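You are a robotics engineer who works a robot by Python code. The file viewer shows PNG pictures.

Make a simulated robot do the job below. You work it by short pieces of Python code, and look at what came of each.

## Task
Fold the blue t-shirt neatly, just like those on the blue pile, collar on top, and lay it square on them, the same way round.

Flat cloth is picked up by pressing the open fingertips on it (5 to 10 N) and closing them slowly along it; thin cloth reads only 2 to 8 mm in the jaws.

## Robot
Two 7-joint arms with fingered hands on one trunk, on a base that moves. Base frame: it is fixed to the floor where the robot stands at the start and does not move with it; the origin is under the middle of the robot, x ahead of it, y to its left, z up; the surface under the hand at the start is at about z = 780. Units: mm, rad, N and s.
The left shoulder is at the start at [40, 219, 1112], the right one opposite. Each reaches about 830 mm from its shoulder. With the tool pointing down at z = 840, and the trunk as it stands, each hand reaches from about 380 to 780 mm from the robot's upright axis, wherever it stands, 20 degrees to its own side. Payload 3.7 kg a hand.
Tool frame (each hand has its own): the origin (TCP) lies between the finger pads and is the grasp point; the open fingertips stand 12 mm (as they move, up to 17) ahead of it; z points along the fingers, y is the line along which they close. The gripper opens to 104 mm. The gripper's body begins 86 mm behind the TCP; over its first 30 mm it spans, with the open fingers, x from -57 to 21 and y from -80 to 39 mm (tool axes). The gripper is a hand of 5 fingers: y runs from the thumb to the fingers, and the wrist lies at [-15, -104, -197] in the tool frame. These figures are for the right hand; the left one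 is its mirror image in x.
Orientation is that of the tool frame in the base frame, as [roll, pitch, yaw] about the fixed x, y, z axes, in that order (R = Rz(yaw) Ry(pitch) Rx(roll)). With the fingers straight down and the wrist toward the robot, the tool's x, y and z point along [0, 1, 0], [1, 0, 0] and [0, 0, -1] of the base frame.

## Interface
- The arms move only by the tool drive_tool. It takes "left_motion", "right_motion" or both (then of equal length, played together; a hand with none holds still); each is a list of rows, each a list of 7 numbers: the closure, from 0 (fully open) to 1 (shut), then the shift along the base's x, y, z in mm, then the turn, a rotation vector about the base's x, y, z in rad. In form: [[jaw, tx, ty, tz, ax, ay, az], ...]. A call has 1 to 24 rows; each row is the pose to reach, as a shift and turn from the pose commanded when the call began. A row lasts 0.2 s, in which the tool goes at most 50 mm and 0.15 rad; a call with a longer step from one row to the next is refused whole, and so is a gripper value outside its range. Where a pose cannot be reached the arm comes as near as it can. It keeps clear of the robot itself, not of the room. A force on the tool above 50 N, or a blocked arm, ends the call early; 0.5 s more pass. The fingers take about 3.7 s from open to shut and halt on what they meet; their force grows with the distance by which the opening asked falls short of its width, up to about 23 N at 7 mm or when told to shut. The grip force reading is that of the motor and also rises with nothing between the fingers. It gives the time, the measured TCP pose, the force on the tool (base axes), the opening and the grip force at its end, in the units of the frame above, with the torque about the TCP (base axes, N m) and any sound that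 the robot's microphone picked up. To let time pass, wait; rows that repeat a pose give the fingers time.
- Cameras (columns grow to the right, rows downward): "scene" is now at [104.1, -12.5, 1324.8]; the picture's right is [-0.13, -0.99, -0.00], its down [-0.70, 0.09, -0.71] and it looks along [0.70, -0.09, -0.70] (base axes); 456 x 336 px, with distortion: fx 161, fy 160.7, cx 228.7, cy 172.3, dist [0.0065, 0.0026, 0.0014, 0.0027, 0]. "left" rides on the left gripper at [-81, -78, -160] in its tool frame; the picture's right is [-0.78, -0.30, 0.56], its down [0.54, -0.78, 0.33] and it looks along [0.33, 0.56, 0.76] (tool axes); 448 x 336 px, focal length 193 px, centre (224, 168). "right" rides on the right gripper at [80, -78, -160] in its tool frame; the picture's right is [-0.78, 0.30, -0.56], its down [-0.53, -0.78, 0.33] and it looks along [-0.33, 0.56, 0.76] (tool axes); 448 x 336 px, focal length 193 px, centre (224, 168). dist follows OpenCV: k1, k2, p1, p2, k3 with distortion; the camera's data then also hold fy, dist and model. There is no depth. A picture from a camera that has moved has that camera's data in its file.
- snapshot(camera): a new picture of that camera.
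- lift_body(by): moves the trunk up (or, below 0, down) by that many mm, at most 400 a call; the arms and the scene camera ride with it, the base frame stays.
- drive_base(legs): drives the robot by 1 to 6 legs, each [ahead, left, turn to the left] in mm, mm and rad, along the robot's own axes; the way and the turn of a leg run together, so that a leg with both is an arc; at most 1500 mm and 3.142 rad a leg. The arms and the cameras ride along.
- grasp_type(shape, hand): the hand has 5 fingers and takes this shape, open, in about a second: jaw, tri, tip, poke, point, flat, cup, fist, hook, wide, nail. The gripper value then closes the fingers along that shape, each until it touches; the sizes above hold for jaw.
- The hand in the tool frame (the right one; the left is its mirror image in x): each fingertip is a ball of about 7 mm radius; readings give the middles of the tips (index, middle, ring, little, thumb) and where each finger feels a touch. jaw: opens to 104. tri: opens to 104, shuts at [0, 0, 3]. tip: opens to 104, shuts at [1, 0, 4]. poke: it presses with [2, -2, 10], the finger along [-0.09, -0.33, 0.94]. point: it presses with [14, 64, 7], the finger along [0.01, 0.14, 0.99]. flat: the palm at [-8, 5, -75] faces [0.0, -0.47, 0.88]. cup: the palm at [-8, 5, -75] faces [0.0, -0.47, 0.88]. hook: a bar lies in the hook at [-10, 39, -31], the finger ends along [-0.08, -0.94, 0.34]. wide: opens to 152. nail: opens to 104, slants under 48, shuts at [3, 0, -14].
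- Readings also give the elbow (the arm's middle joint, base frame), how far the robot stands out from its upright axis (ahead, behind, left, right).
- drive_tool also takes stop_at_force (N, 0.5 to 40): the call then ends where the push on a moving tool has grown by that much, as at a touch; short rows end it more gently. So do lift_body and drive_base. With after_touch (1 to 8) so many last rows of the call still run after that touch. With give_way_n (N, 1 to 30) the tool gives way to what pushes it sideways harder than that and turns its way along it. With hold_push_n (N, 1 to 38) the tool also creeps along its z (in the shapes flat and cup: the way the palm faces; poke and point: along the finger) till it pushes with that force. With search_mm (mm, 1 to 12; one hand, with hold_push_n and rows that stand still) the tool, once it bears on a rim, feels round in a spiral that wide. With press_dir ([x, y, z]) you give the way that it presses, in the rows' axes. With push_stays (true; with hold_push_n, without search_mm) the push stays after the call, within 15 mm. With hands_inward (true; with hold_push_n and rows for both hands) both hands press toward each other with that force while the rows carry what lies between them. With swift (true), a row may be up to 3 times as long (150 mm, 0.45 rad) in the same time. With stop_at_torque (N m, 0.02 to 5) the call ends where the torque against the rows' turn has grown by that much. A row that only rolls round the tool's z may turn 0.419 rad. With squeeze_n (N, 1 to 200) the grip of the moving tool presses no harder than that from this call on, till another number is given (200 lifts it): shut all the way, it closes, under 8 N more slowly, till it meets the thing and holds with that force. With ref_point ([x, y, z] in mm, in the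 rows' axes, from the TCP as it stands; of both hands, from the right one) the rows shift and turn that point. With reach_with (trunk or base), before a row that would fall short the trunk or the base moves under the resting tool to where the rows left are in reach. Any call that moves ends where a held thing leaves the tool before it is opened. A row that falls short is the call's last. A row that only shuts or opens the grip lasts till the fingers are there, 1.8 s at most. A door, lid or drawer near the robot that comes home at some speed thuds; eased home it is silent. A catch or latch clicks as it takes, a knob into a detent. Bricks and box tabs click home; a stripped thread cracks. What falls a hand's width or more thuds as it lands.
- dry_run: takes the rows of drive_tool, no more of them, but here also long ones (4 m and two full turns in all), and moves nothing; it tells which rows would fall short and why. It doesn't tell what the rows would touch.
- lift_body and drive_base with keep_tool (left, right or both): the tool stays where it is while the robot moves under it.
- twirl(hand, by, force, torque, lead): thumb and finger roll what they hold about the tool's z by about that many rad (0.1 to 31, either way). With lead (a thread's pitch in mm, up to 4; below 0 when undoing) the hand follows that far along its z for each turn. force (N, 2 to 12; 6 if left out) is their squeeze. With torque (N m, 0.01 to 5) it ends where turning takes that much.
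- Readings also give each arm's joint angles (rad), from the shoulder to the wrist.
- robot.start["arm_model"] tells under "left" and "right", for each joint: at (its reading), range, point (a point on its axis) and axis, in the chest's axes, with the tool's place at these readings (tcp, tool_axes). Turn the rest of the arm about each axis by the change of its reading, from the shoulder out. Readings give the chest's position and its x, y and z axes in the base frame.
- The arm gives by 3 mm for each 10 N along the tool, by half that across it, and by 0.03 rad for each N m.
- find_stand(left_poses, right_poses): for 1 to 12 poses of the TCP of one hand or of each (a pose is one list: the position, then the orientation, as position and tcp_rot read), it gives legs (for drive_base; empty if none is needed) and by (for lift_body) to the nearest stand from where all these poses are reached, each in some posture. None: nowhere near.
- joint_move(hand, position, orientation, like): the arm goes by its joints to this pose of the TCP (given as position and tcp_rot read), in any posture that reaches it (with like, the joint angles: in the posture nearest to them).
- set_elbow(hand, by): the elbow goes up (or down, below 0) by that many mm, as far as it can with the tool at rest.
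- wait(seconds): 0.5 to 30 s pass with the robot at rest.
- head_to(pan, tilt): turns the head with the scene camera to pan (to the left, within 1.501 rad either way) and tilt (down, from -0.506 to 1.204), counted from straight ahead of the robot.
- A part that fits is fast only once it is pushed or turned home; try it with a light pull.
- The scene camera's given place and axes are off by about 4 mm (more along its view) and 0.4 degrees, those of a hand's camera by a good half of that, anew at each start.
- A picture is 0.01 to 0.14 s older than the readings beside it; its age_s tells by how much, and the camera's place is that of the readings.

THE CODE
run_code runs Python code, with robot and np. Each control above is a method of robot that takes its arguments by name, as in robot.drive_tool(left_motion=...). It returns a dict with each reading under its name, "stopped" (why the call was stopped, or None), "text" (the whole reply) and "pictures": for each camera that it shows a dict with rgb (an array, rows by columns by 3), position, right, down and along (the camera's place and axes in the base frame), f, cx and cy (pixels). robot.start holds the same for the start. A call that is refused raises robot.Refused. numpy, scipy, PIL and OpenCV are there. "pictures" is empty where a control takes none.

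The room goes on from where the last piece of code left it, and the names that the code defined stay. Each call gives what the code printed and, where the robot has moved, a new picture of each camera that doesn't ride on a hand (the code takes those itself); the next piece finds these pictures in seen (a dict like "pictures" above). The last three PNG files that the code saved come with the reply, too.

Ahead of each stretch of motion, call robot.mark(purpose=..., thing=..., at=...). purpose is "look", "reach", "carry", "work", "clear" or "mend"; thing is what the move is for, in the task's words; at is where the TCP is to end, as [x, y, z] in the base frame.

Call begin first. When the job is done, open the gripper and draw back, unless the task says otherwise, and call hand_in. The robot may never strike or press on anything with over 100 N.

Request:
begin()

```text
The code runs in /workdir/runs/start0.
t: 0.0
left_position: [536.1, 101.7, 1007.3]
left_tcp_rot: [-3.131, 0.002, 1.569]
left_wrist_force: [0.0, 0.0, 0.0]
left_ft_torque: [0.0, 0.0, 0.0]
left_gripper_width: 103.5
left_finger_force: 0.1
left_shape: jaw
left_fingertips: [[-6.4, 58.2, 2.6], [10.3, 58.7, 3.5], [28.3, 59.9, -0.1], [42.1, 56.9, -18.9], [-0.3, -58.8, 2.6]]
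left_joint angles: [1.379, 0.492, -1.0, 1.78, 0.887, -1.773, 1.002]
left_elbow: [323.8, 353.9, 1067.8]
right_position: [456.0, -363.9, 1013.0]
right_tcp_rot: [-3.135, -0.003, 1.571]
right_wrist_force: [0.0, 0.0, 0.0]
right_ft_torque: [0.0, 0.0, 0.0]
right_gripper_width: 103.7
right_finger_force: 0.2
right_shape: jaw
right_fingertips: [[5.5, 58.5, 2.6], [-11.0, 59.5, 3.7], [-28.0, 59.6, 0.0], [-43.1, 56.7, -19.4], [0.1, -58.8, 2.2]]
right_joint angles: [1.019, 1.281, -0.565, 2.002, -1.885, 1.531, -2.569]
right_elbow: [135.0, -520.1, 1073.9]
trunk travel left (down, up): [-349.0, 122.0]
robot x, y, heading: [0.6, 2.8, 0.0]
stands out: [620.0, 370.0, 430.0, 600.0]
chest position: [2.0, -1.5, 1111.6]
chest axes: [[1.0, 0.0, -0.0018], [0.0, 1.0, 0.0012], [0.0018, -0.0012, 1.0]]
head pan, tilt: [-0.133, 0.78]
at 0 s; pictures: scene
```

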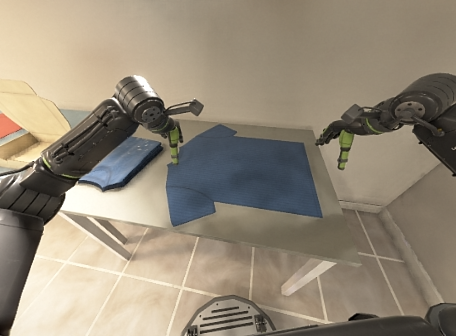

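```python
import numpy as np, cv2
from PIL import Image
print(robot.start.keys())
def save(p,name,s=3):
    im=Image.fromarray(p['rgb']); im.resize((im.width*s,im.height*s),Image.LANCZOS).save(name)
P={}
for c in ['scene','left','right']:
    r=robot.snapshot(camera=c)
    p=r['pictures'][c]; P[c]=p
    print(c,{k:v for k,v in p.items() if k!='rgb'})
    save(p,c+'.png')
print(robot.start['arm_model'])
```

```text
dict_keys(['stopped', 'text', 't', 'left_position', 'left_tcp_rot', 'left_wrist_force', 'left_ft_torque', 'left_gripper_width', 'left_finger_force', 'left_shape', 'left_fingertips', 'left_joint angles', 'left_elbow', 'right_position', 'right_tcp_rot', 'right_wrist_force', 'right_ft_torque', 'right_gripper_width', 'right_finger_force', 'right_shape', 'right_fingertips', 'right_joint angles', 'right_elbow', 'trunk travel left (down, up)', 'robot x, y, heading', 'stands out', 'chest position', 'chest axes', 'head pan, tilt', 'pictures', 'arm_model'])
scene {'position': array([ 104.1,  -12.5, 1324.8]), 'right': array([-0.1322, -0.9912, -0.001 ]), 'down': array([-0.6988,  0.0939, -0.7092]), 'along': array([ 0.703 , -0.0931, -0.705 ]), 'f': 161.0, 'cx': 228.7, 'cy': 172.3, 'fy': 160.7, 'dist': array([0.0065, 0.0026, 0.0014, 0.0027, 0.    ]), 'model': 'radial', 'age_s': 0.021}
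left {'position': array([ 459.7,   21.2, 1167.9]), 'right': array([-0.3026, -0.7766, -0.5525]), 'down': array([-0.7786,  0.5357, -0.3266]), 'along': array([ 0.5496,  0.3314, -0.7669]), 'f': 193.2, 'cx': 224.0, 'cy': 168.0, 'age_s': 0.043}
right {'position': array([ 379.7, -284.1, 1173.2]), 'right': array([ 0.2991, -0.7785,  0.5517]), 'down': array([-0.7787, -0.5334, -0.3305]), 'along': array([ 0.5516, -0.3308, -0.7657]), 'f': 193.2, 'cx': 224.0, 'cy': 168.0, 'age_s': 0.039}
{'left': {'at': [1.37951, 0.49201, -1.00095, 1.78076, 0.88628, -1.77413, 1.00217], 'range': [[-1.15192, 2.96706], [-0.40143, 2.56563], [-2.56563, 2.56563], [0.03491, 2.51327], [-2.86234, 2.86234], [-2.00713, 2.00713], [-3.00197, 3.00197]], 'point': [[38.0, 152.0, 0.5], [38.0, 220.5, 0.4], [120.4, 265.4, -15.5], [322.4, 355.4, -43.4], [369.6, 284.4, 0.3], [429.5, 120.4, 96.0], [462.3, 120.1, 51.9]], 'axis': [[0.0, -1.0, 0.0012], [0.1884, 0.0012, 0.9821], [-0.8656, -0.4721, 0.1666], [0.0917, -0.4766, -0.8743], [-0.3009, 0.8237, -0.4806], [-0.6774, -0.5393, -0.5002], [-0.5966, 0.0051, 0.8025]], 'slides': [False, False, False, False, False, False, False], 'tcp': [532.6, 104.2, -101.8], 'tool_axes': [[0.0023, 1.0, -0.0047], [1.0, -0.0023, -0.0065], [-0.0065, -0.0047, -1.0]]}, 'right': {'at': [1.01892, 1.2816, -0.56514, 2.00207, -1.88426, 1.53013, -2.56982], 'range': [[-1.15192, 2.96706], [-0.40143, 2.56563], [-2.56563, 2.56563], [0.03491, 2.51327], [-2.86234, 2.86234], [-2.00713, 2.00713], [-3.00197, 3.00197]], 'point': [[38.0, -149.3, 0.8], [38.0, -217.8, 0.9], [61.1, -309.0, -13.1], [132.7, -518.8, -37.0], [209.7, -484.3, 8.3], [348.5, -376.9, 102.3], [381.5, -376.8, 58.3]], 'axis': [[0.0, -1.0, 0.0012], [-0.5228, -0.001, -0.8525], [0.2431, -0.9587, -0.1479], [-0.4101, -0.2397, 0.88], [0.697, 0.5399, 0.4719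], [-0.4331, 0.8415, -0.3231], [0.5994, 0.0012, -0.8005]], 'slides': [False, False, False, False, False, False, False], 'tcp': [452.4, -361.6, -95.2], 'tool_axes': [[0.0001, 1.0, 0.0015], [1.0, -0.0001, -0.003], [-0.003, 0.0015, -1.0]]}}
at 0 s; pictures: scene.png, left.png, right.png
```

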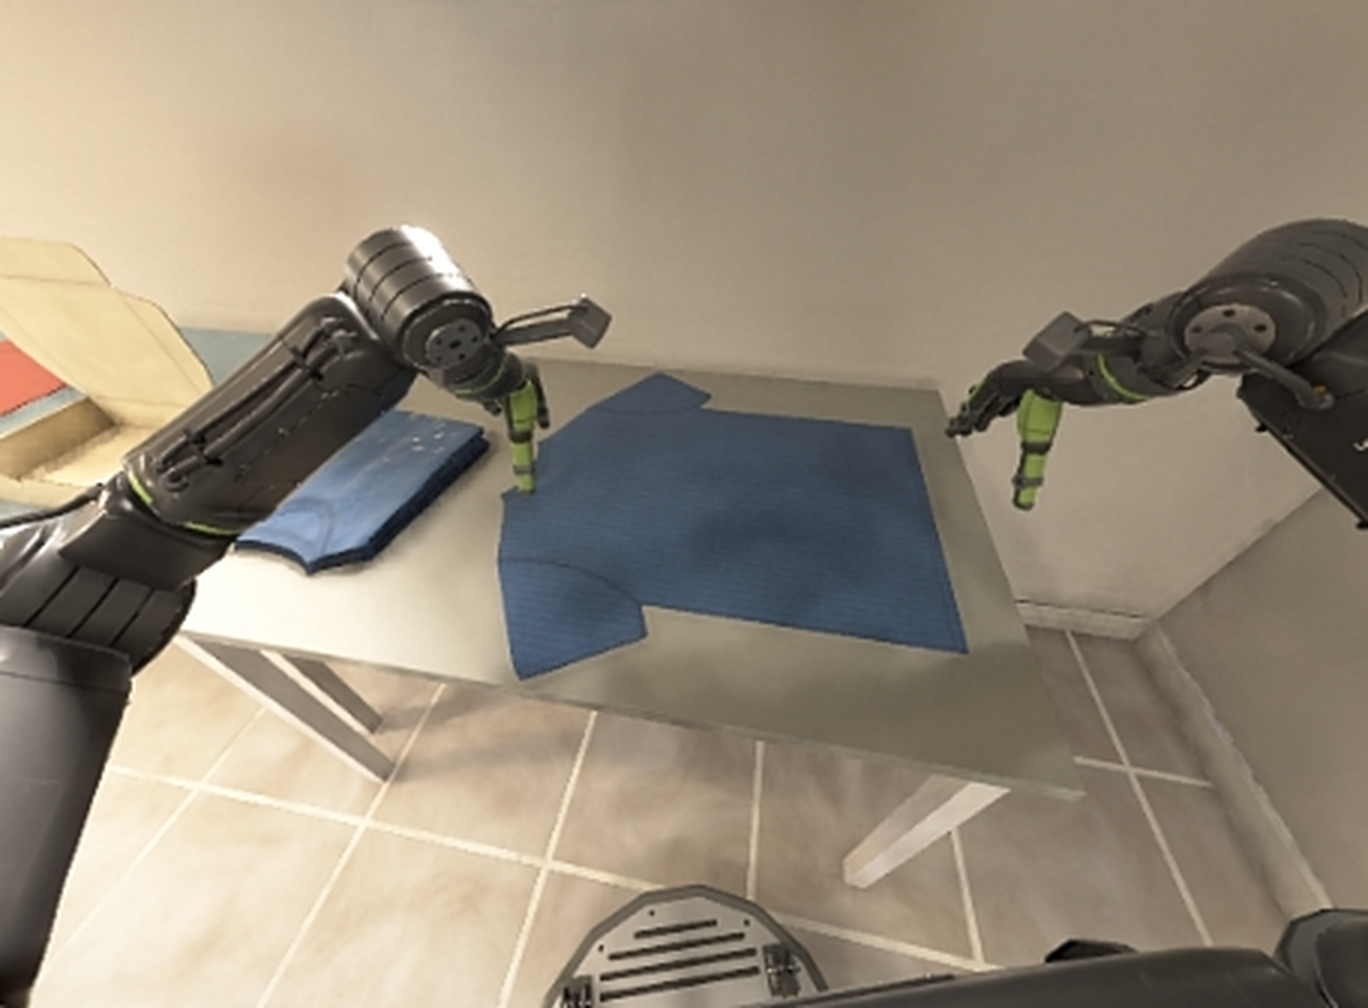

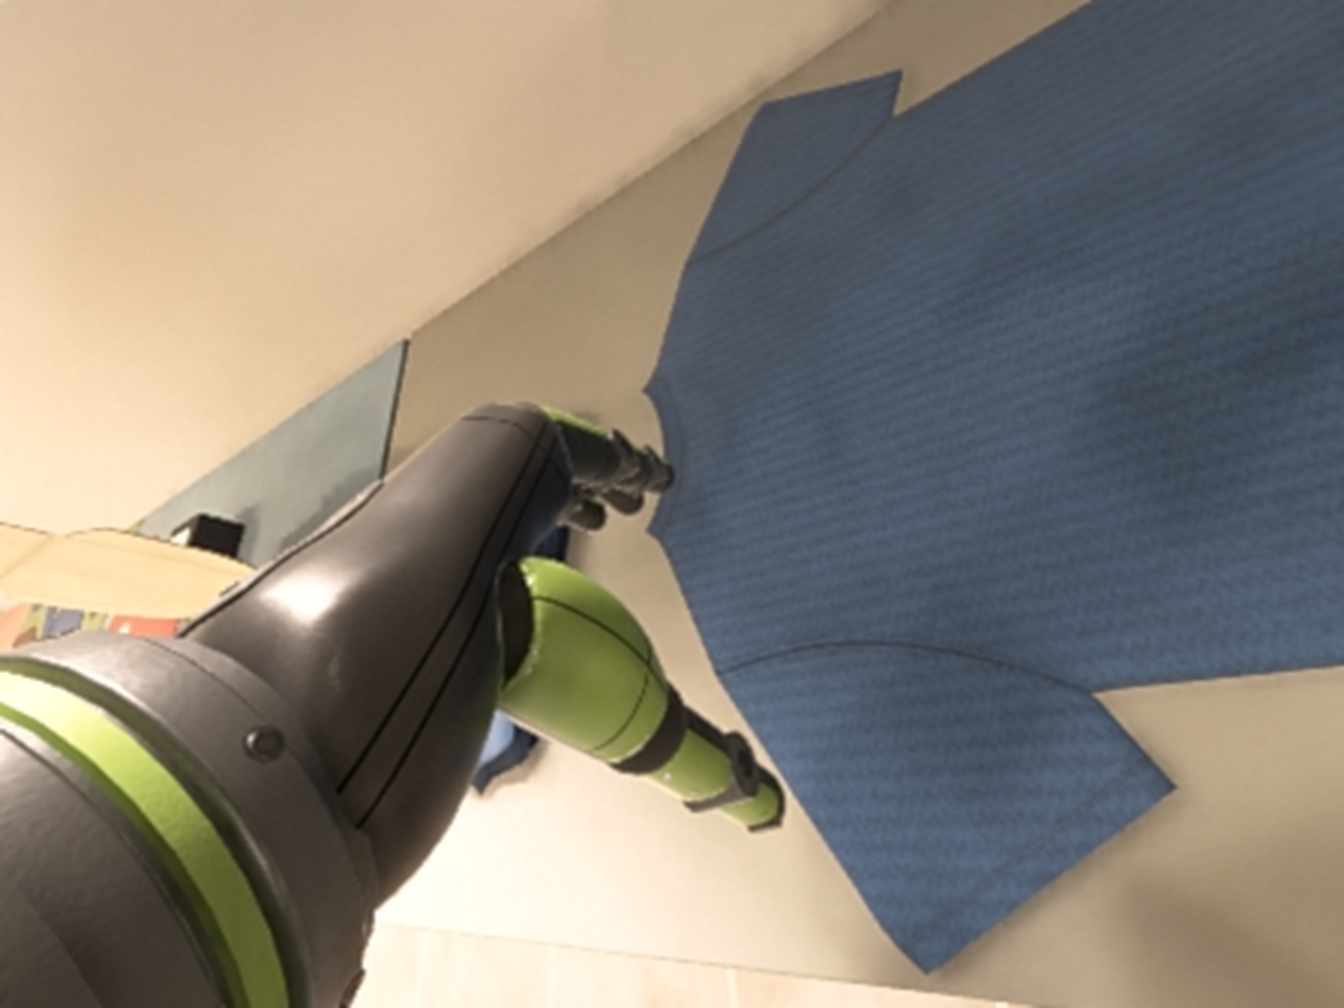

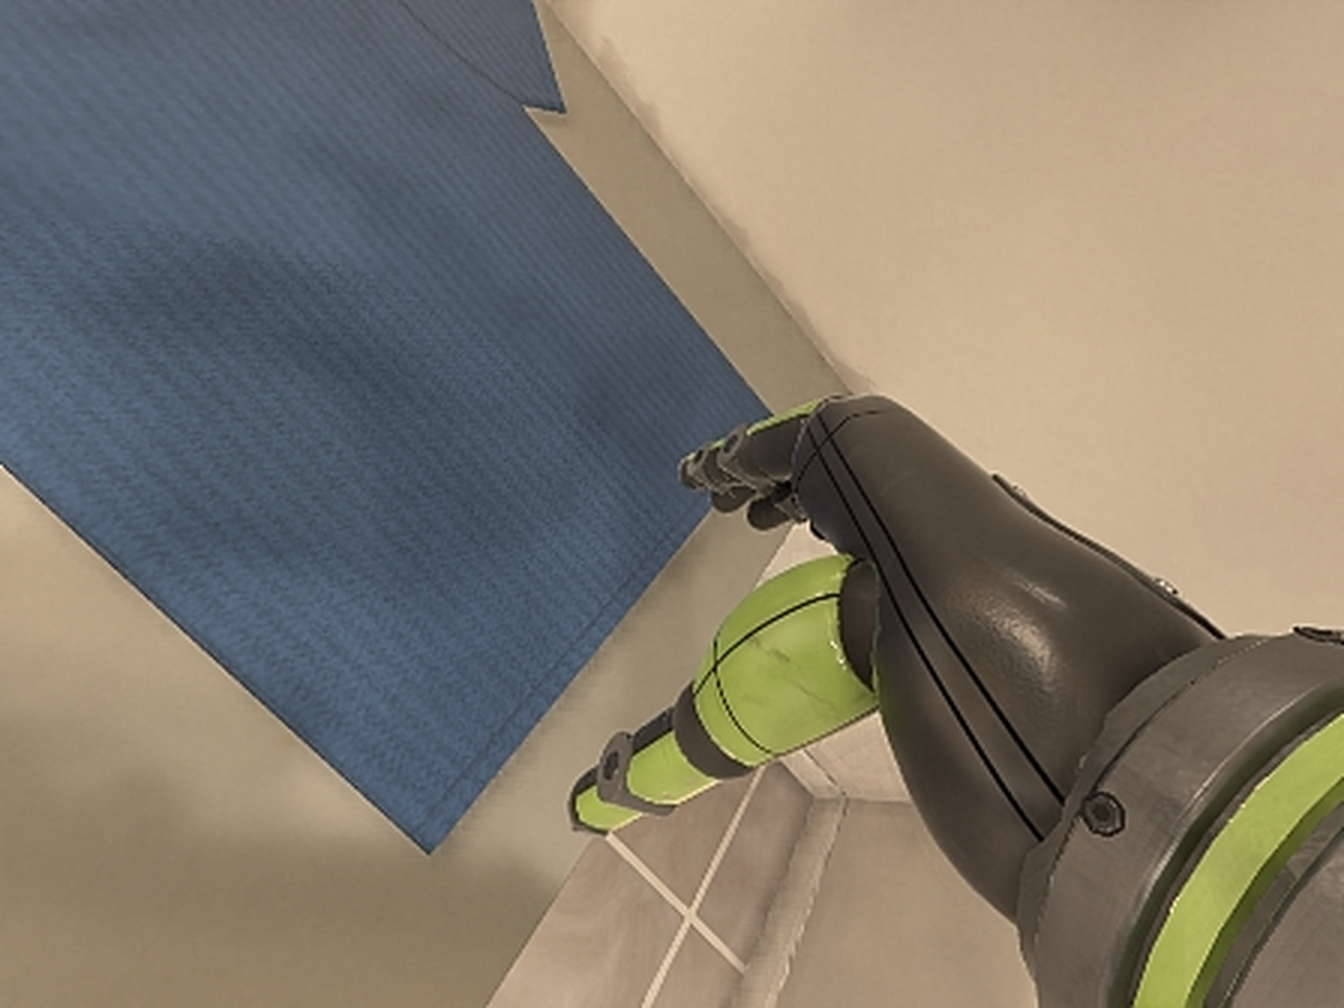

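```python
def proj(p,X):
    X=np.asarray(X,float); d=X-p['position']
    x=d@p['right']; y=d@p['down']; z=d@p['along']
    z=np.where(z<1e-3,np.nan,z)
    x=x/z;y=y/z
    if 'dist' in p:
        k1,k2,p1,p2,k3=p['dist']; r2=x*x+y*y
        c=1+k1*r2+k2*r2**2+k3*r2**3
        x,y=x*c+2*p1*x*y+p2*(r2+2*x*x), y*c+p1*(r2+2*y*y)+2*p2*x*y
    return np.stack([p['f']*x+p['cx'],p.get('fy',p['f'])*y+p['cy']],-1)
def ray(p,uv):
    K=np.array([[p['f'],0,p['cx']],[0,p.get('fy',p['f']),p['cy']],[0,0,1.]])
    x,y=cv2.undistortPoints(np.array([[uv]],float),K,np.array(p.get('dist',np.zeros(5)),float))[0,0]
    d=x*p['right']+y*p['down']+p['along']; return d/np.linalg.norm(d)
def onz(p,uv,z=780,s=1):
    uv=(np.array(uv,float)+0.5)/s-0.5
    d=ray(p,uv); return p['position']+d*(z-p['position'][2])/d[2]
def top(p,name=None,z=780,xr=(200,1100),yr=(-600,900),s=1.0,grid=True,g=100):
    xs=np.arange(xr[1],xr[0],-1/s); ys=np.arange(yr[1],yr[0],-1/s)
    Y,X=np.meshgrid(ys,xs)
    uv=proj(p,np.stack([X,Y,np.full_like(X,z)],-1)).astype(np.float32)
    uv=np.nan_to_num(uv,nan=-10)
    im=cv2.remap(p['rgb'],uv[...,0],uv[...,1],cv2.INTER_CUBIC)
    if grid:
        o=im.copy()
        for x in range(int(np.ceil(xr[0]/g)*g),xr[1]+1,g):
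            r=int((xr[1]-x)*s); cv2.line(o,(0,r),(im.shape[1],r),(255,255,0),1)
        for y in range(int(np.ceil(yr[0]/g)*g),yr[1]+1,g):
            c=int((yr[1]-y)*s); cv2.line(o,(c,0),(c,im.shape[0]),(255,255,0),1)
        im=cv2.addWeighted(im,0.7,o,0.3,0)
        for x in range(int(np.ceil(xr[0]/g)*g),xr[1]+1,g):
            cv2.putText(im,str(x),(2,int((xr[1]-x)*s)-2),0,0.45,(255,0,0),1)
        for y in range(int(np.ceil(yr[0]/g)*g),yr[1]+1,g):
            cv2.putText(im,str(y),(int((yr[1]-y)*s)+2,12),0,0.45,(255,0,0),1)
    if name: Image.fromarray(im).save(name)
    return im
for c in P: top(P[c],'top_'+c+'.png')
```

```text
at 0 s; pictures: top_scene.png, top_left.png, top_right.png
```

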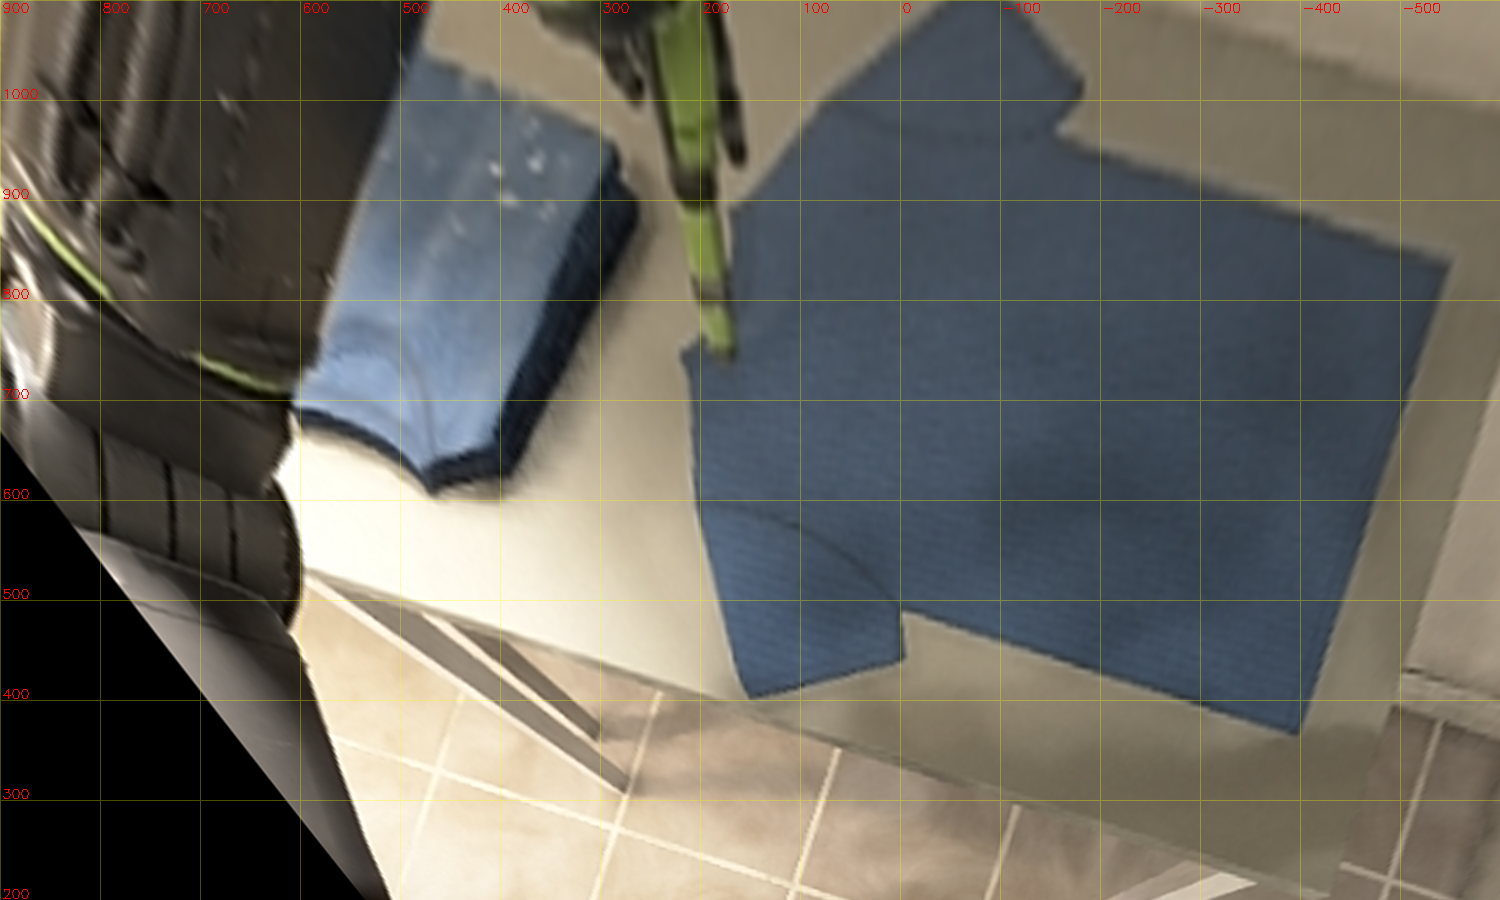

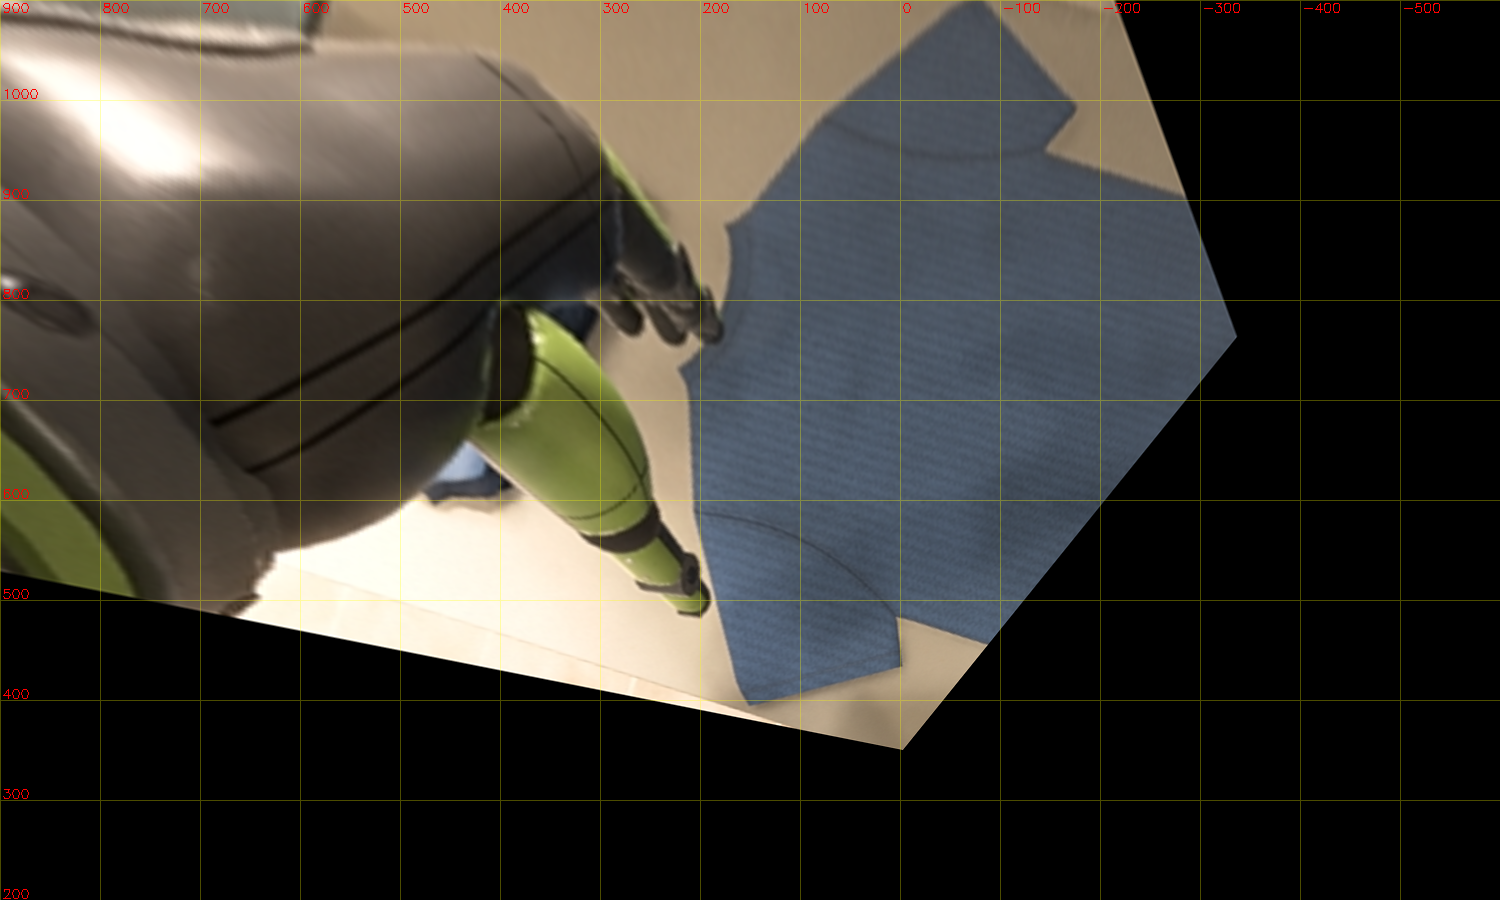

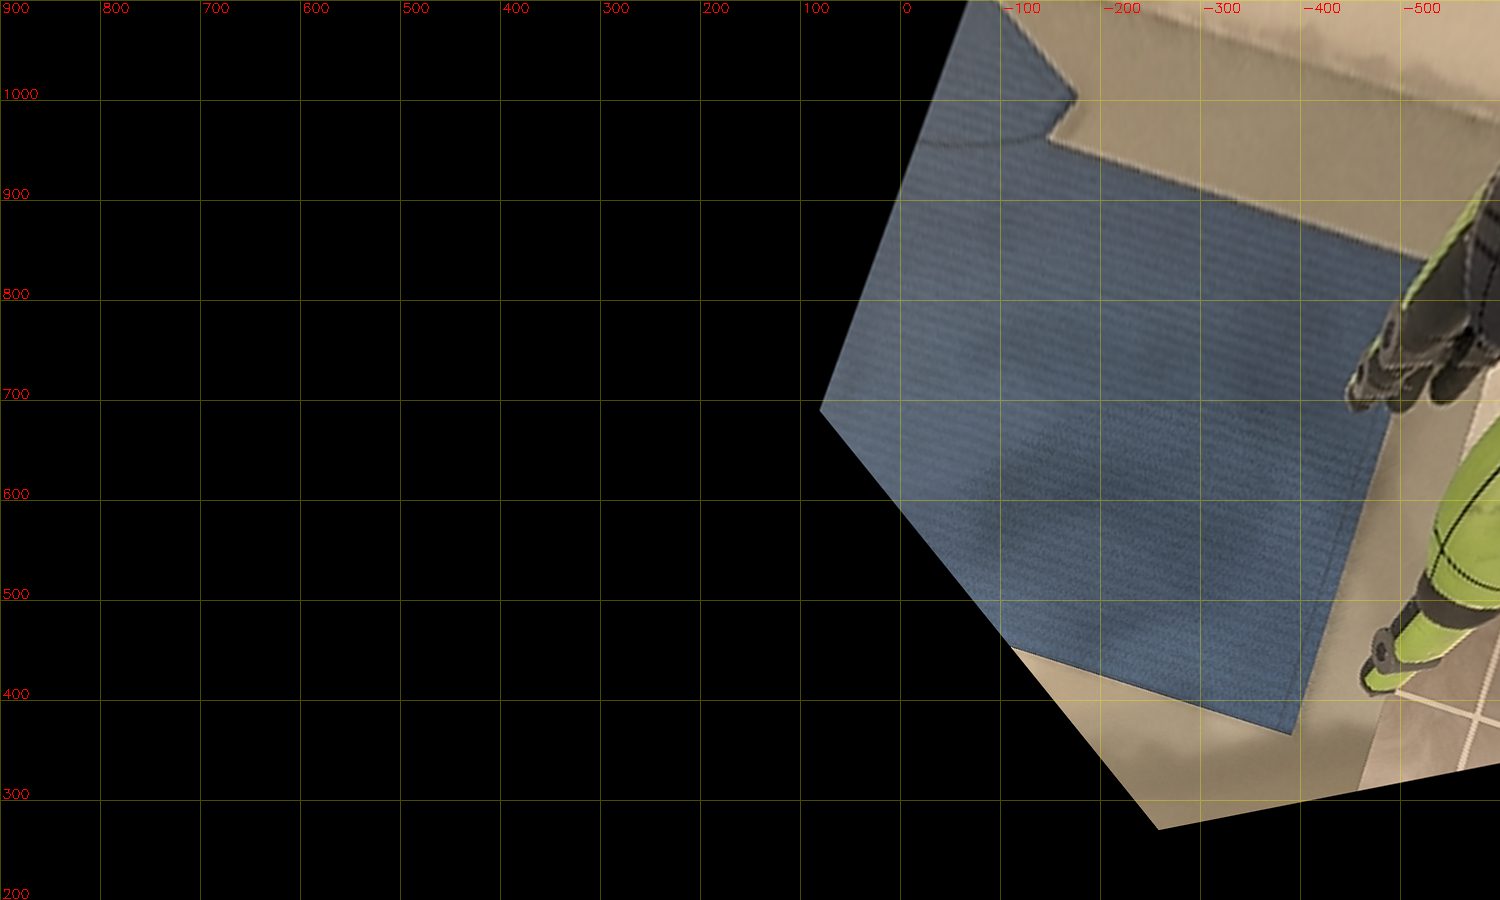

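```python
import time
def avg(c,n=8):
    ps=[robot.snapshot(camera=c)['pictures'][c] for i in range(n)]
    p=dict(ps[-1]); p['rgb']=np.mean([q['rgb'].astype(float) for q in ps],0).round().astype(np.uint8); return p
P={c:avg(c) for c in ['scene','left','right']}
P0=dict(P)
def crop(p,box,name,s=8,gamma=1.0):
    a=p['rgb'][box[1]:box[3],box[0]:box[2]]
    if gamma!=1: a=(255*(a/255.)**gamma).astype(np.uint8)
    Image.fromarray(a).resize((a.shape[1]*s,a.shape[0]*s),Image.BICUBIC).save(name)
crop(P['scene'],(50,115,190,215),'pile.png',10,0.7)
def tri(obs):
    A=np.zeros((3,3));b=np.zeros(3)
    for p,uv in obs:
        d=ray(p,uv);M=np.eye(3)-np.outer(d,d);A+=M;b+=M@p['position']
    X=np.linalg.solve(A,b)
    return X,[np.round(proj(p,X)-np.array(uv),1) for p,uv in obs]
f=lambda u,v:((u+.5)/3-.5,(v+.5)/3-.5)
S,L,R_=P['scene'],P['left'],P['right']
print('near sleeve tip',tri([(S,f(521,680)),(L,f(928,973))]))
print('near sleeve low',tri([(S,f(647,637)),(L,f(1177,789))]))
print('near armpit',tri([(S,f(642,604)),(L,f(1094,692))]))
print('far sleeve low',tri([(S,f(712,397)),(L,f(902,70)),(R_,f(566,112))]))
print('far armpit',tri([(S,f(703,408)),(L,f(894,119)),(R_,f(524,107))]))
print('hem near',tri([(S,f(968,653)),(R_,f(429,855))]))
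th=np.radians(-17.2)
U=np.array([np.cos(th),np.sin(th),0]);V=np.array([-np.sin(th),np.cos(th),0]);Z=np.array([0,0,1.])
def uv(X): X=np.asarray(X,float); return np.array([X@U,X@V,X[2]]).round(1)
for n,px,z in [('legRF',(855,882),0),('legLF',(385,780),0),('leg?',(378,730),0),('wallcorner',(1140,640),0),('wall r',(1310,915),0),('base front',(695,885),200),('base front',(695,885),300),('base front',(695,885),400),('table RF',(1083,792),780),('table RB',(940,390),780),('table L',(180,630),780)]:
    X=onz(S,px,z,3);print(n,X.round(),uv(X))
```

```text
near sleeve tip (array([396.4946935 , 146.77605617, 788.54289402]), [array([-0.1,  0. ]), array([ 0.1, -0.1])])
near sleeve low (array([434.2477199 ,  -2.83493618, 787.90240706]), [array([-0.5,  0.1]), array([ 1.4, -0.7])])
near armpit (array([4.83285183e+02, 7.11788044e-01, 7.90436009e+02]), [array([-0.7,  0.2]), array([ 1.7, -0.9])])
far sleeve low (array([ 992.49019716, -179.72707136,  785.04777147]), [array([-0.6,  0.4]), array([ 0.4, -2.7]), array([-0.4,  0.9])])
far armpit (array([ 951.79249107, -150.67601636,  783.74930881]), [array([-1.1,  0.7]), array([ 1.2, -4.3]), array([-0.4,  1.1])])
hem near (array([ 363.69206149, -391.24489224,  786.11076845]), [array([-0.8, -0.2]), array([0.6, 1.5])])
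legRF [ 250. -401.    0.] [ 357.  -309.5    0. ]
legLF [601. 690.   0.] [369.7 837.1   0. ]
leg? [733. 748.   0.] [478.8 930.8   0. ]
wallcorner [  716. -1490.     0.] [ 1124.5 -1212.1     0. ]
wall r [   89. -1316.     0.] [  473.7 -1230.8     0. ]
base front [261. -46. 200.] [262.9  33.4 200. ]
base front [247. -43. 300.] [248.7  32.1 300. ]
base front [233. -40. 400.] [234.5  30.8 400. ]
table RF [ 206. -427.  780.] [ 322.9 -347.1  780. ]
table RB [ 966. -679.  780.] [1123.4 -363.1  780. ]
table L [532. 595. 780.] [332.5 725.5 780. ]
at 0 s; pictures: pile.png
```

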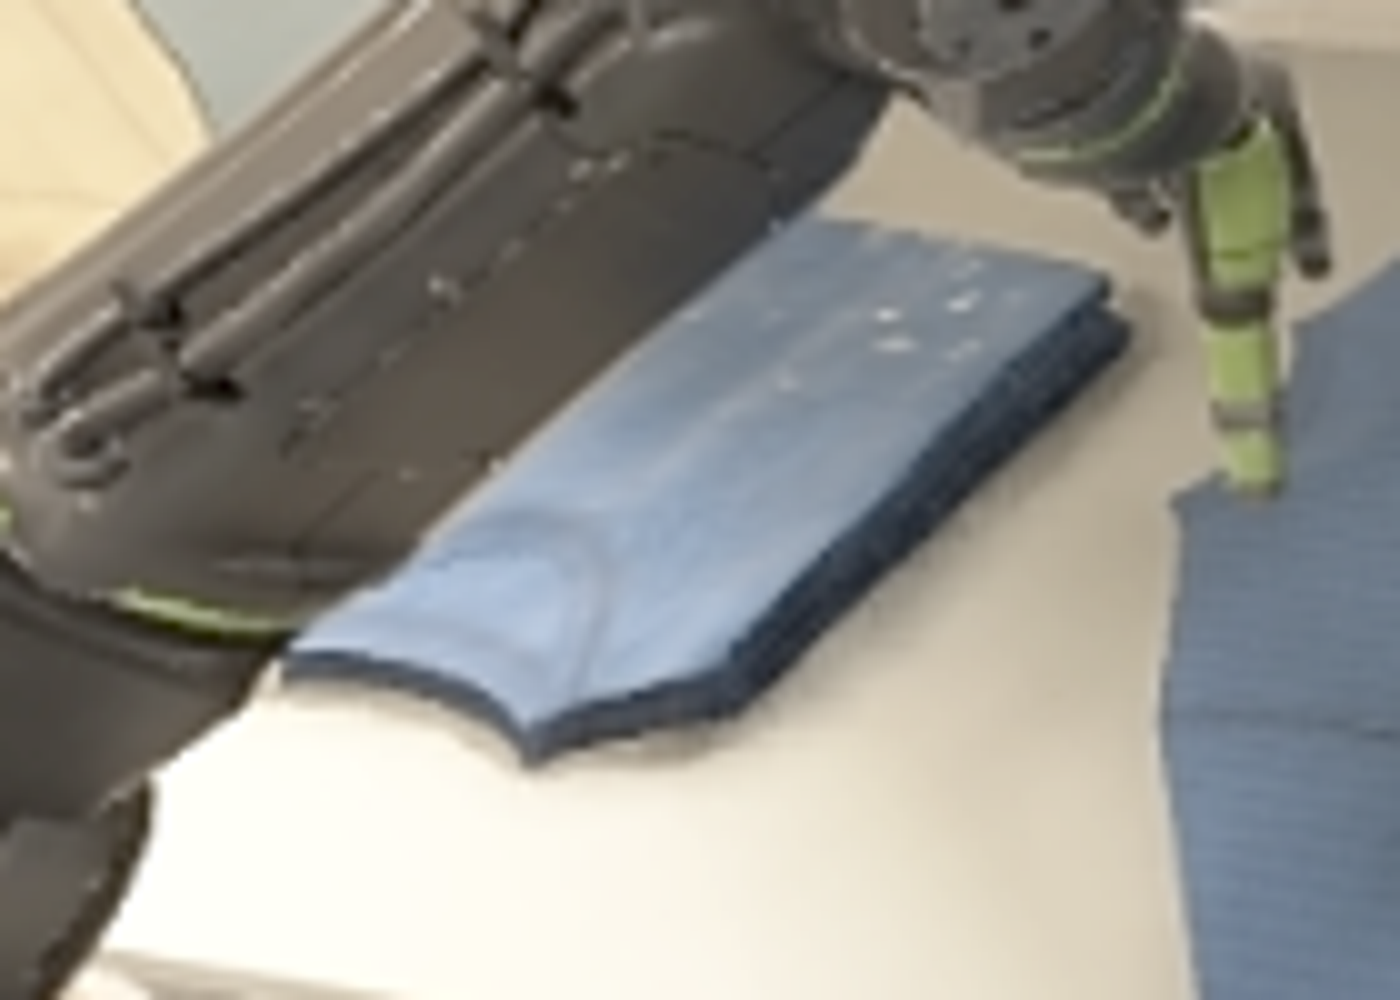

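```python
def W(u,v,z): return u*U+v*V+z*Z
def topT(p,name=None,z=784,ur=(280,1150),vr=(-400,900),s=1.1,g=50,gamma=1.0):
    us=np.arange(ur[1],ur[0],-1/s); vs=np.arange(vr[1],vr[0],-1/s)
    Vv,Uu=np.meshgrid(vs,us)
    X=Uu[...,None]*U+Vv[...,None]*V+z*Z
    q=np.nan_to_num(proj(p,X).astype(np.float32),nan=-10)
    im=cv2.remap(p['rgb'],q[...,0],q[...,1],cv2.INTER_CUBIC)
    if gamma!=1: im=(255*(im/255.)**gamma).astype(np.uint8)
    if g:
        o=im.copy()
        gu=range(int(np.ceil(ur[0]/g)*g),ur[1]+1,g); gv=range(int(np.ceil(vr[0]/g)*g),vr[1]+1,g)
        for x in gu: r=int(round((ur[1]-x)*s)); cv2.line(o,(0,r),(im.shape[1],r),(255,255,0),1)
        for y in gv: c=int(round((vr[1]-y)*s)); cv2.line(o,(c,0),(c,im.shape[0]),(255,255,0),1)
        im=cv2.addWeighted(im,0.8,o,0.2,0)
        for x in gu: cv2.putText(im,str(x),(2,int((ur[1]-x)*s)-2),0,0.4,(255,0,0),1)
        for y in gv: cv2.putText(im,str(y),(int((vr[1]-y)*s)+2,12),0,0.4,(255,0,0),1)
    if name: Image.fromarray(im).save(name)
    return im
topT(S,'a.png',z=786)
topT(S,'b.png',z=810,ur=(350,900),vr=(400,950),s=2)
g=lambda x,y:(50+(x+.5)/10-.5,115+(y+.5)/10-.5)
for n,px in [('neck tip R top',(533,728)),('neck tip R bot',(533,765)),('neck tip L top',(285,652)),('L bot',(285,685)),('shoulder R top',(725,660)),('shoulder R bot',(745,712)),('far R top',(1108,272)),('far R bot',(1130,335)),('far edge',(815,218))]:
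    print(n,[uv(onz(S,g(*px),z)) for z in (784,800,810,820)])
```

```text
neck tip R top [array([457.2, 636.7, 784. ]), array([446.7, 618.4, 800. ]), array([440.2, 607. , 810. ]), array([433.6, 595.6, 820. ])]
neck tip R bot [array([438.9, 622. , 784. ]), array([429. , 604.1, 800. ]), array([422.8, 593. , 810. ]), array([416.5, 581.8, 820. ])]
neck tip L top [array([479.2, 780.1, 784. ]), array([468. , 757.6, 800. ]), array([461.1, 743.5, 810. ]), array([454.1, 729.4, 820. ])]
L bot [array([461.6, 763.6, 784. ]), array([451. , 741.6, 800. ]), array([444.4, 727.8, 810. ]), array([437.8, 714. , 820. ])]
shoulder R top [array([507.2, 579.4, 784. ]), array([495.2, 562.8, 800. ]), array([487.8, 552.4, 810. ]), array([480.3, 542.1, 820. ])]
shoulder R bot [array([480.6, 551.1, 784. ]), array([469.4, 535.4, 800. ]), array([462.4, 525.5, 810. ]), array([455.4, 515.7, 820. ])]
far R top [array([825.6, 551.6, 784. ]), array([804.3, 535.9, 800. ]), array([790.9, 526. , 810. ]), array([777.5, 516.2, 820. ])]
far R bot [array([769.2, 510.3, 784. ]), array([749.5, 495.8, 800. ]), array([737.2, 486.7, 810. ]), array([724.9, 477.6, 820. ])]
far edge [array([850.8, 757.6, 784. ]), array([828.7, 735.7, 800. ]), array([814.8, 722.1, 810. ]), array([801. , 708.4, 820. ])]
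at 0 s; pictures: a.png, b.png
```

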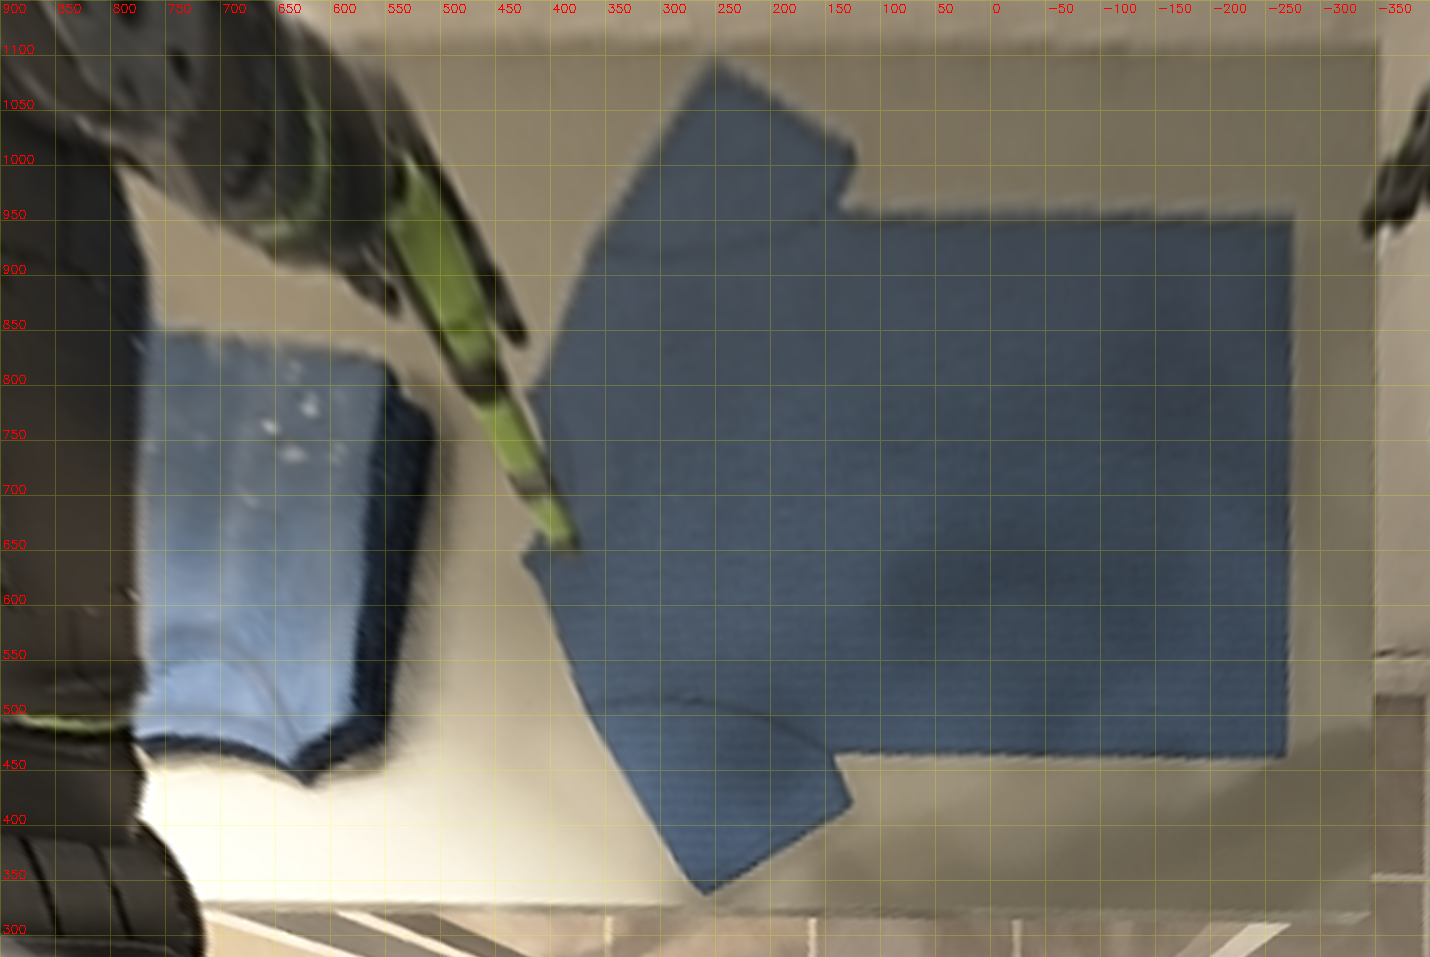

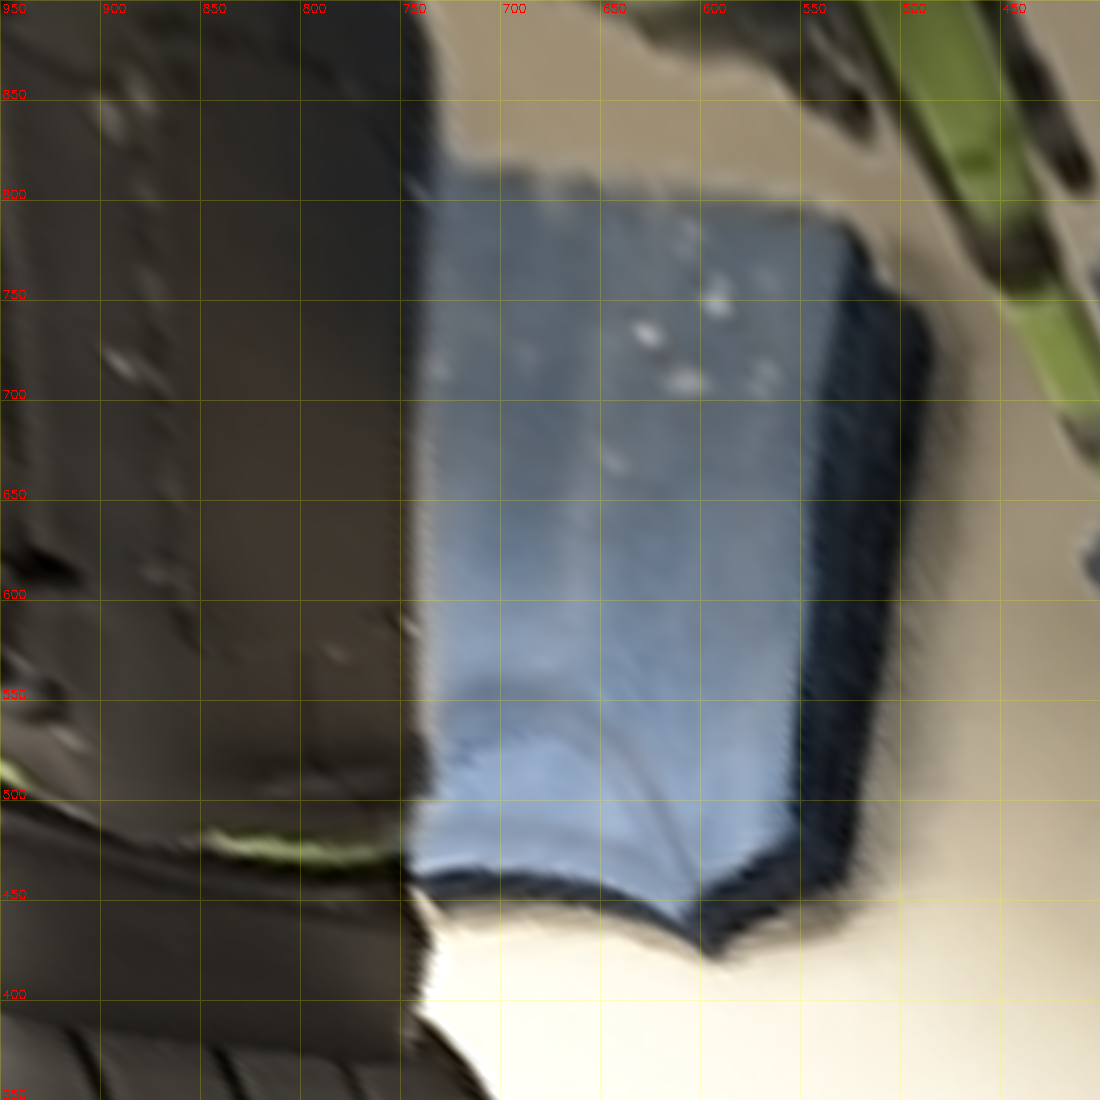

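```python
from scipy.spatial.transform import Rotation as Rot
from scipy.optimize import least_squares
AM=robot.start['arm_model']
def fk(hand,q,full=False):
    m=AM[hand]; R=np.eye(3); t=np.zeros(3); pts=[]
    for i in range(7):
        p=np.array(m['point'][i]); a=np.array(m['axis'][i]); a=a/np.linalg.norm(a)
        pts.append(R@p+t)
        Ri=Rot.from_rotvec(a*(q[i]-m['at'][i])).as_matrix()
        t=t+R@(p-Ri@p); R=R@Ri
    T=R@np.array(m['tcp'])+t; A=R@np.array(m['tool_axes']).T
    return (T,A,np.array(pts)) if full else (T,A)
def Rz(a): return Rot.from_rotvec([0,0,a]).as_matrix()
B=np.stack([U,V,Z],1)
R0=np.array([[0,1,0],[1,0,0],[0,0,-1.]])
def ori(yaw,tilt=0,tdir=0):
    # yaw (deg, ccw from +u) of tool y ; tilt (deg): fingers lean to point toward direction tdir (deg from +u)
    d=np.array([np.cos(np.radians(tdir)),np.sin(np.radians(tdir)),0]); ax=np.cross(-Z,d)
    return B@Rot.from_rotvec(ax*np.radians(tilt)).as_matrix()@Rz(np.radians(yaw))@R0
def ik(hand,X,Rm,stand,q0=None,w=3):
    # stand=(u,v,heading deg from +u, chest z)
    Rb=B@Rz(np.radians(stand[2])); c=W(stand[0],stand[1],stand[3])
    Xc=Rb.T@(X-c); Rc=Rb.T@Rm
    rg=np.array(AM[hand]['range']); q0=np.array(AM[hand]['at'] if q0 is None else q0)
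    q0=np.clip(q0,rg[:,0]+.031,rg[:,1]-.031)
    def res(q):
        T,A=fk(hand,q); return np.r_[T-Xc,300*Rot.from_matrix(A@Rc.T).as_rotvec(),w*0.1*(q-q0)]
    s=least_squares(res,q0,bounds=(rg[:,0]+.03,rg[:,1]-.03),max_nfev=60)
    return s.x,np.linalg.norm(s.fun[:6])
for h in ['left','right']:
    m=AM[h];p=np.array(m['point']);print(h,np.linalg.norm(p[3]-p[1]),np.linalg.norm(p[5]-p[3]),np.linalg.norm(p[6]-p[5]),np.linalg.norm(np.array(m['tcp'])-p[6]))
t0=time.time()
for h,sg in [('left',1),('right',-1)]:
  for toe in (0,45,60,90):
    for tilt in (30,0,-45):
        ok=[]
        for x in range(200,900,50):
            q,e=ik(h,W(x,sg*245,795),ori(-sg*toe,tilt),(0,0,0,1112))
            if e<3: ok.append(x)
        print(h,toe,tilt,ok)
print(time.time()-t0)
```

```text
left 317.80467271580505 293.4753311609001 54.96125908310326 169.7603899618518
right 317.81362462927854 293.44461146867224 55.00009090901578 169.76483734860997
left 0 30 [350, 400, 450, 500, 550, 600, 650, 700, 750, 800]
left 0 0 [350, 400, 450, 500, 550, 600, 650, 700]
left 0 -45 [200, 250, 300, 350, 400, 450, 500, 550]
left 45 30 [300, 350, 400, 450, 500, 550, 600, 650, 700, 750]
left 45 0 [300, 350, 400, 450, 500, 550, 600, 650]
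left 45 -45 [200, 250, 300, 350, 400, 450, 500]
left 60 30 [300, 350, 400, 450, 500, 550, 600, 650, 700]
left 60 0 [250, 300, 350, 400, 450, 500, 550, 600, 650]
left 60 -45 [200, 250, 300, 350, 400, 450, 500]
left 90 30 [300, 350, 400, 450, 500, 550, 600, 650, 700]
left 90 0 [200, 250, 300, 350, 400, 450, 500, 550, 600]
left 90 -45 [200, 250, 300, 350, 400, 450]
right 0 30 [800]
right 0 0 [350, 400, 450, 500, 550, 600, 650, 700]
right 0 -45 [200, 250, 300, 350, 400, 450, 500, 550]
right 45 30 [400, 450, 500, 550, 600, 650, 700, 750]
right 45 0 [300, 350, 400]
right 45 -45 []
right 60 30 [400, 450, 500, 550, 600, 650, 700]
right 60 0 []
right 60 -45 []
right 90 30 []
right 90 0 []
right 90 -45 []
18.05093240737915
at 0 s; pictures: none, as the robot has not moved
```

```python
QU=[1.0,0.8,-0.7,1.9,1.0,-1.5,0.3]
def chk(h,seq,q=None):
    q=QU if q is None else q
    for (X,Rm,st) in seq:
        q,e=ik(h,W(*X),Rm,st,q)
        el=fk(h,q,True)[2][3]
        print(h,X,st,'err %.1f'%e,q.round(2),el.round())
    return q
st0=(-76,0,0,1112);st1=(80,0,0,1112)
chk('left',[((374,226,860),ori(-58),st0),((374,226,797),ori(-58),st0),((174,226,815),ori(-58),st0),((300,226,970),ori(-58,-20),st0),((456,226,970),ori(-58,-20),st1),((578,226,820),ori(-58,-45),st1)])
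chk('right',[((478,-220,860),ori(90),st0),((478,-220,797),ori(90),st0),((278,-220,815),ori(90),st0),((300,-220,850),ori(90,-20),st0),((456,-220,850),ori(90,-20),st1),((472,-220,820),ori(90,-45),st1)])
```

```text
left (374, 226, 860) (-76, 0, 0, 1112) err 0.0 [ 0.67  0.96 -0.58  1.9   1.41 -1.28 -0.37] [ 170.  474. -138.]
left (374, 226, 797) (-76, 0, 0, 1112) err 0.0 [ 0.56  0.94 -0.62  1.84  1.34 -1.15 -0.46] [ 156.  469. -158.]
left (174, 226, 815) (-76, 0, 0, 1112) err 11.8 [-0.47  1.94 -0.24  2.48  0.98 -0.22  0.26] [106. 518.  91.]
left (300, 226, 970) (-76, 0, 0, 1112) err 0.0 [-0.72  2.13  0.67  1.92  2.4  -1.   -0.45] [167. 483. 124.]
left (456, 226, 970) (80, 0, 0, 1112) err 0.0 [-0.72  2.13  0.67  1.92  2.4  -1.   -0.45] [167. 483. 124.]
left (578, 226, 820) (80, 0, 0, 1112) err 86.2 [-1.12  2.54  0.5   1.37  2.83 -1.06 -0.77] [285. 393. 100.]
right (478, -220, 860) (-76, 0, 0, 1112) err 0.0 [ 1.11  0.6  -0.81  1.07  1.62 -1.58 -1.23] [ 286. -385. -106.]
right (478, -220, 797) (-76, 0, 0, 1112) err 0.0 [ 1.03  0.57 -0.83  1.    1.6  -1.49 -1.34] [ 281. -377. -129.]
right (278, -220, 815) (-76, 0, 0, 1112) err 0.0 [ 0.65  1.15 -0.81  2.01  1.73 -1.2  -0.95] [ 135. -502. -104.]
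right (300, -220, 850) (-76, 0, 0, 1112) err 0.0 [ 0.88  0.93 -0.87  1.66  1.91 -1.59 -0.83] [ 202. -464. -117.]
right (456, -220, 850) (80, 0, 0, 1112) err 0.0 [ 0.88  0.93 -0.87  1.66  1.91 -1.59 -0.83] [ 202. -464. -117.]
right (472, -220, 820) (80, 0, 0, 1112) err 0.0 [ 0.96  0.66 -0.98  1.1   1.98 -1.9  -0.84] [ 259. -398. -139.]
at 0 s; pictures: none, as the robot has not moved
```

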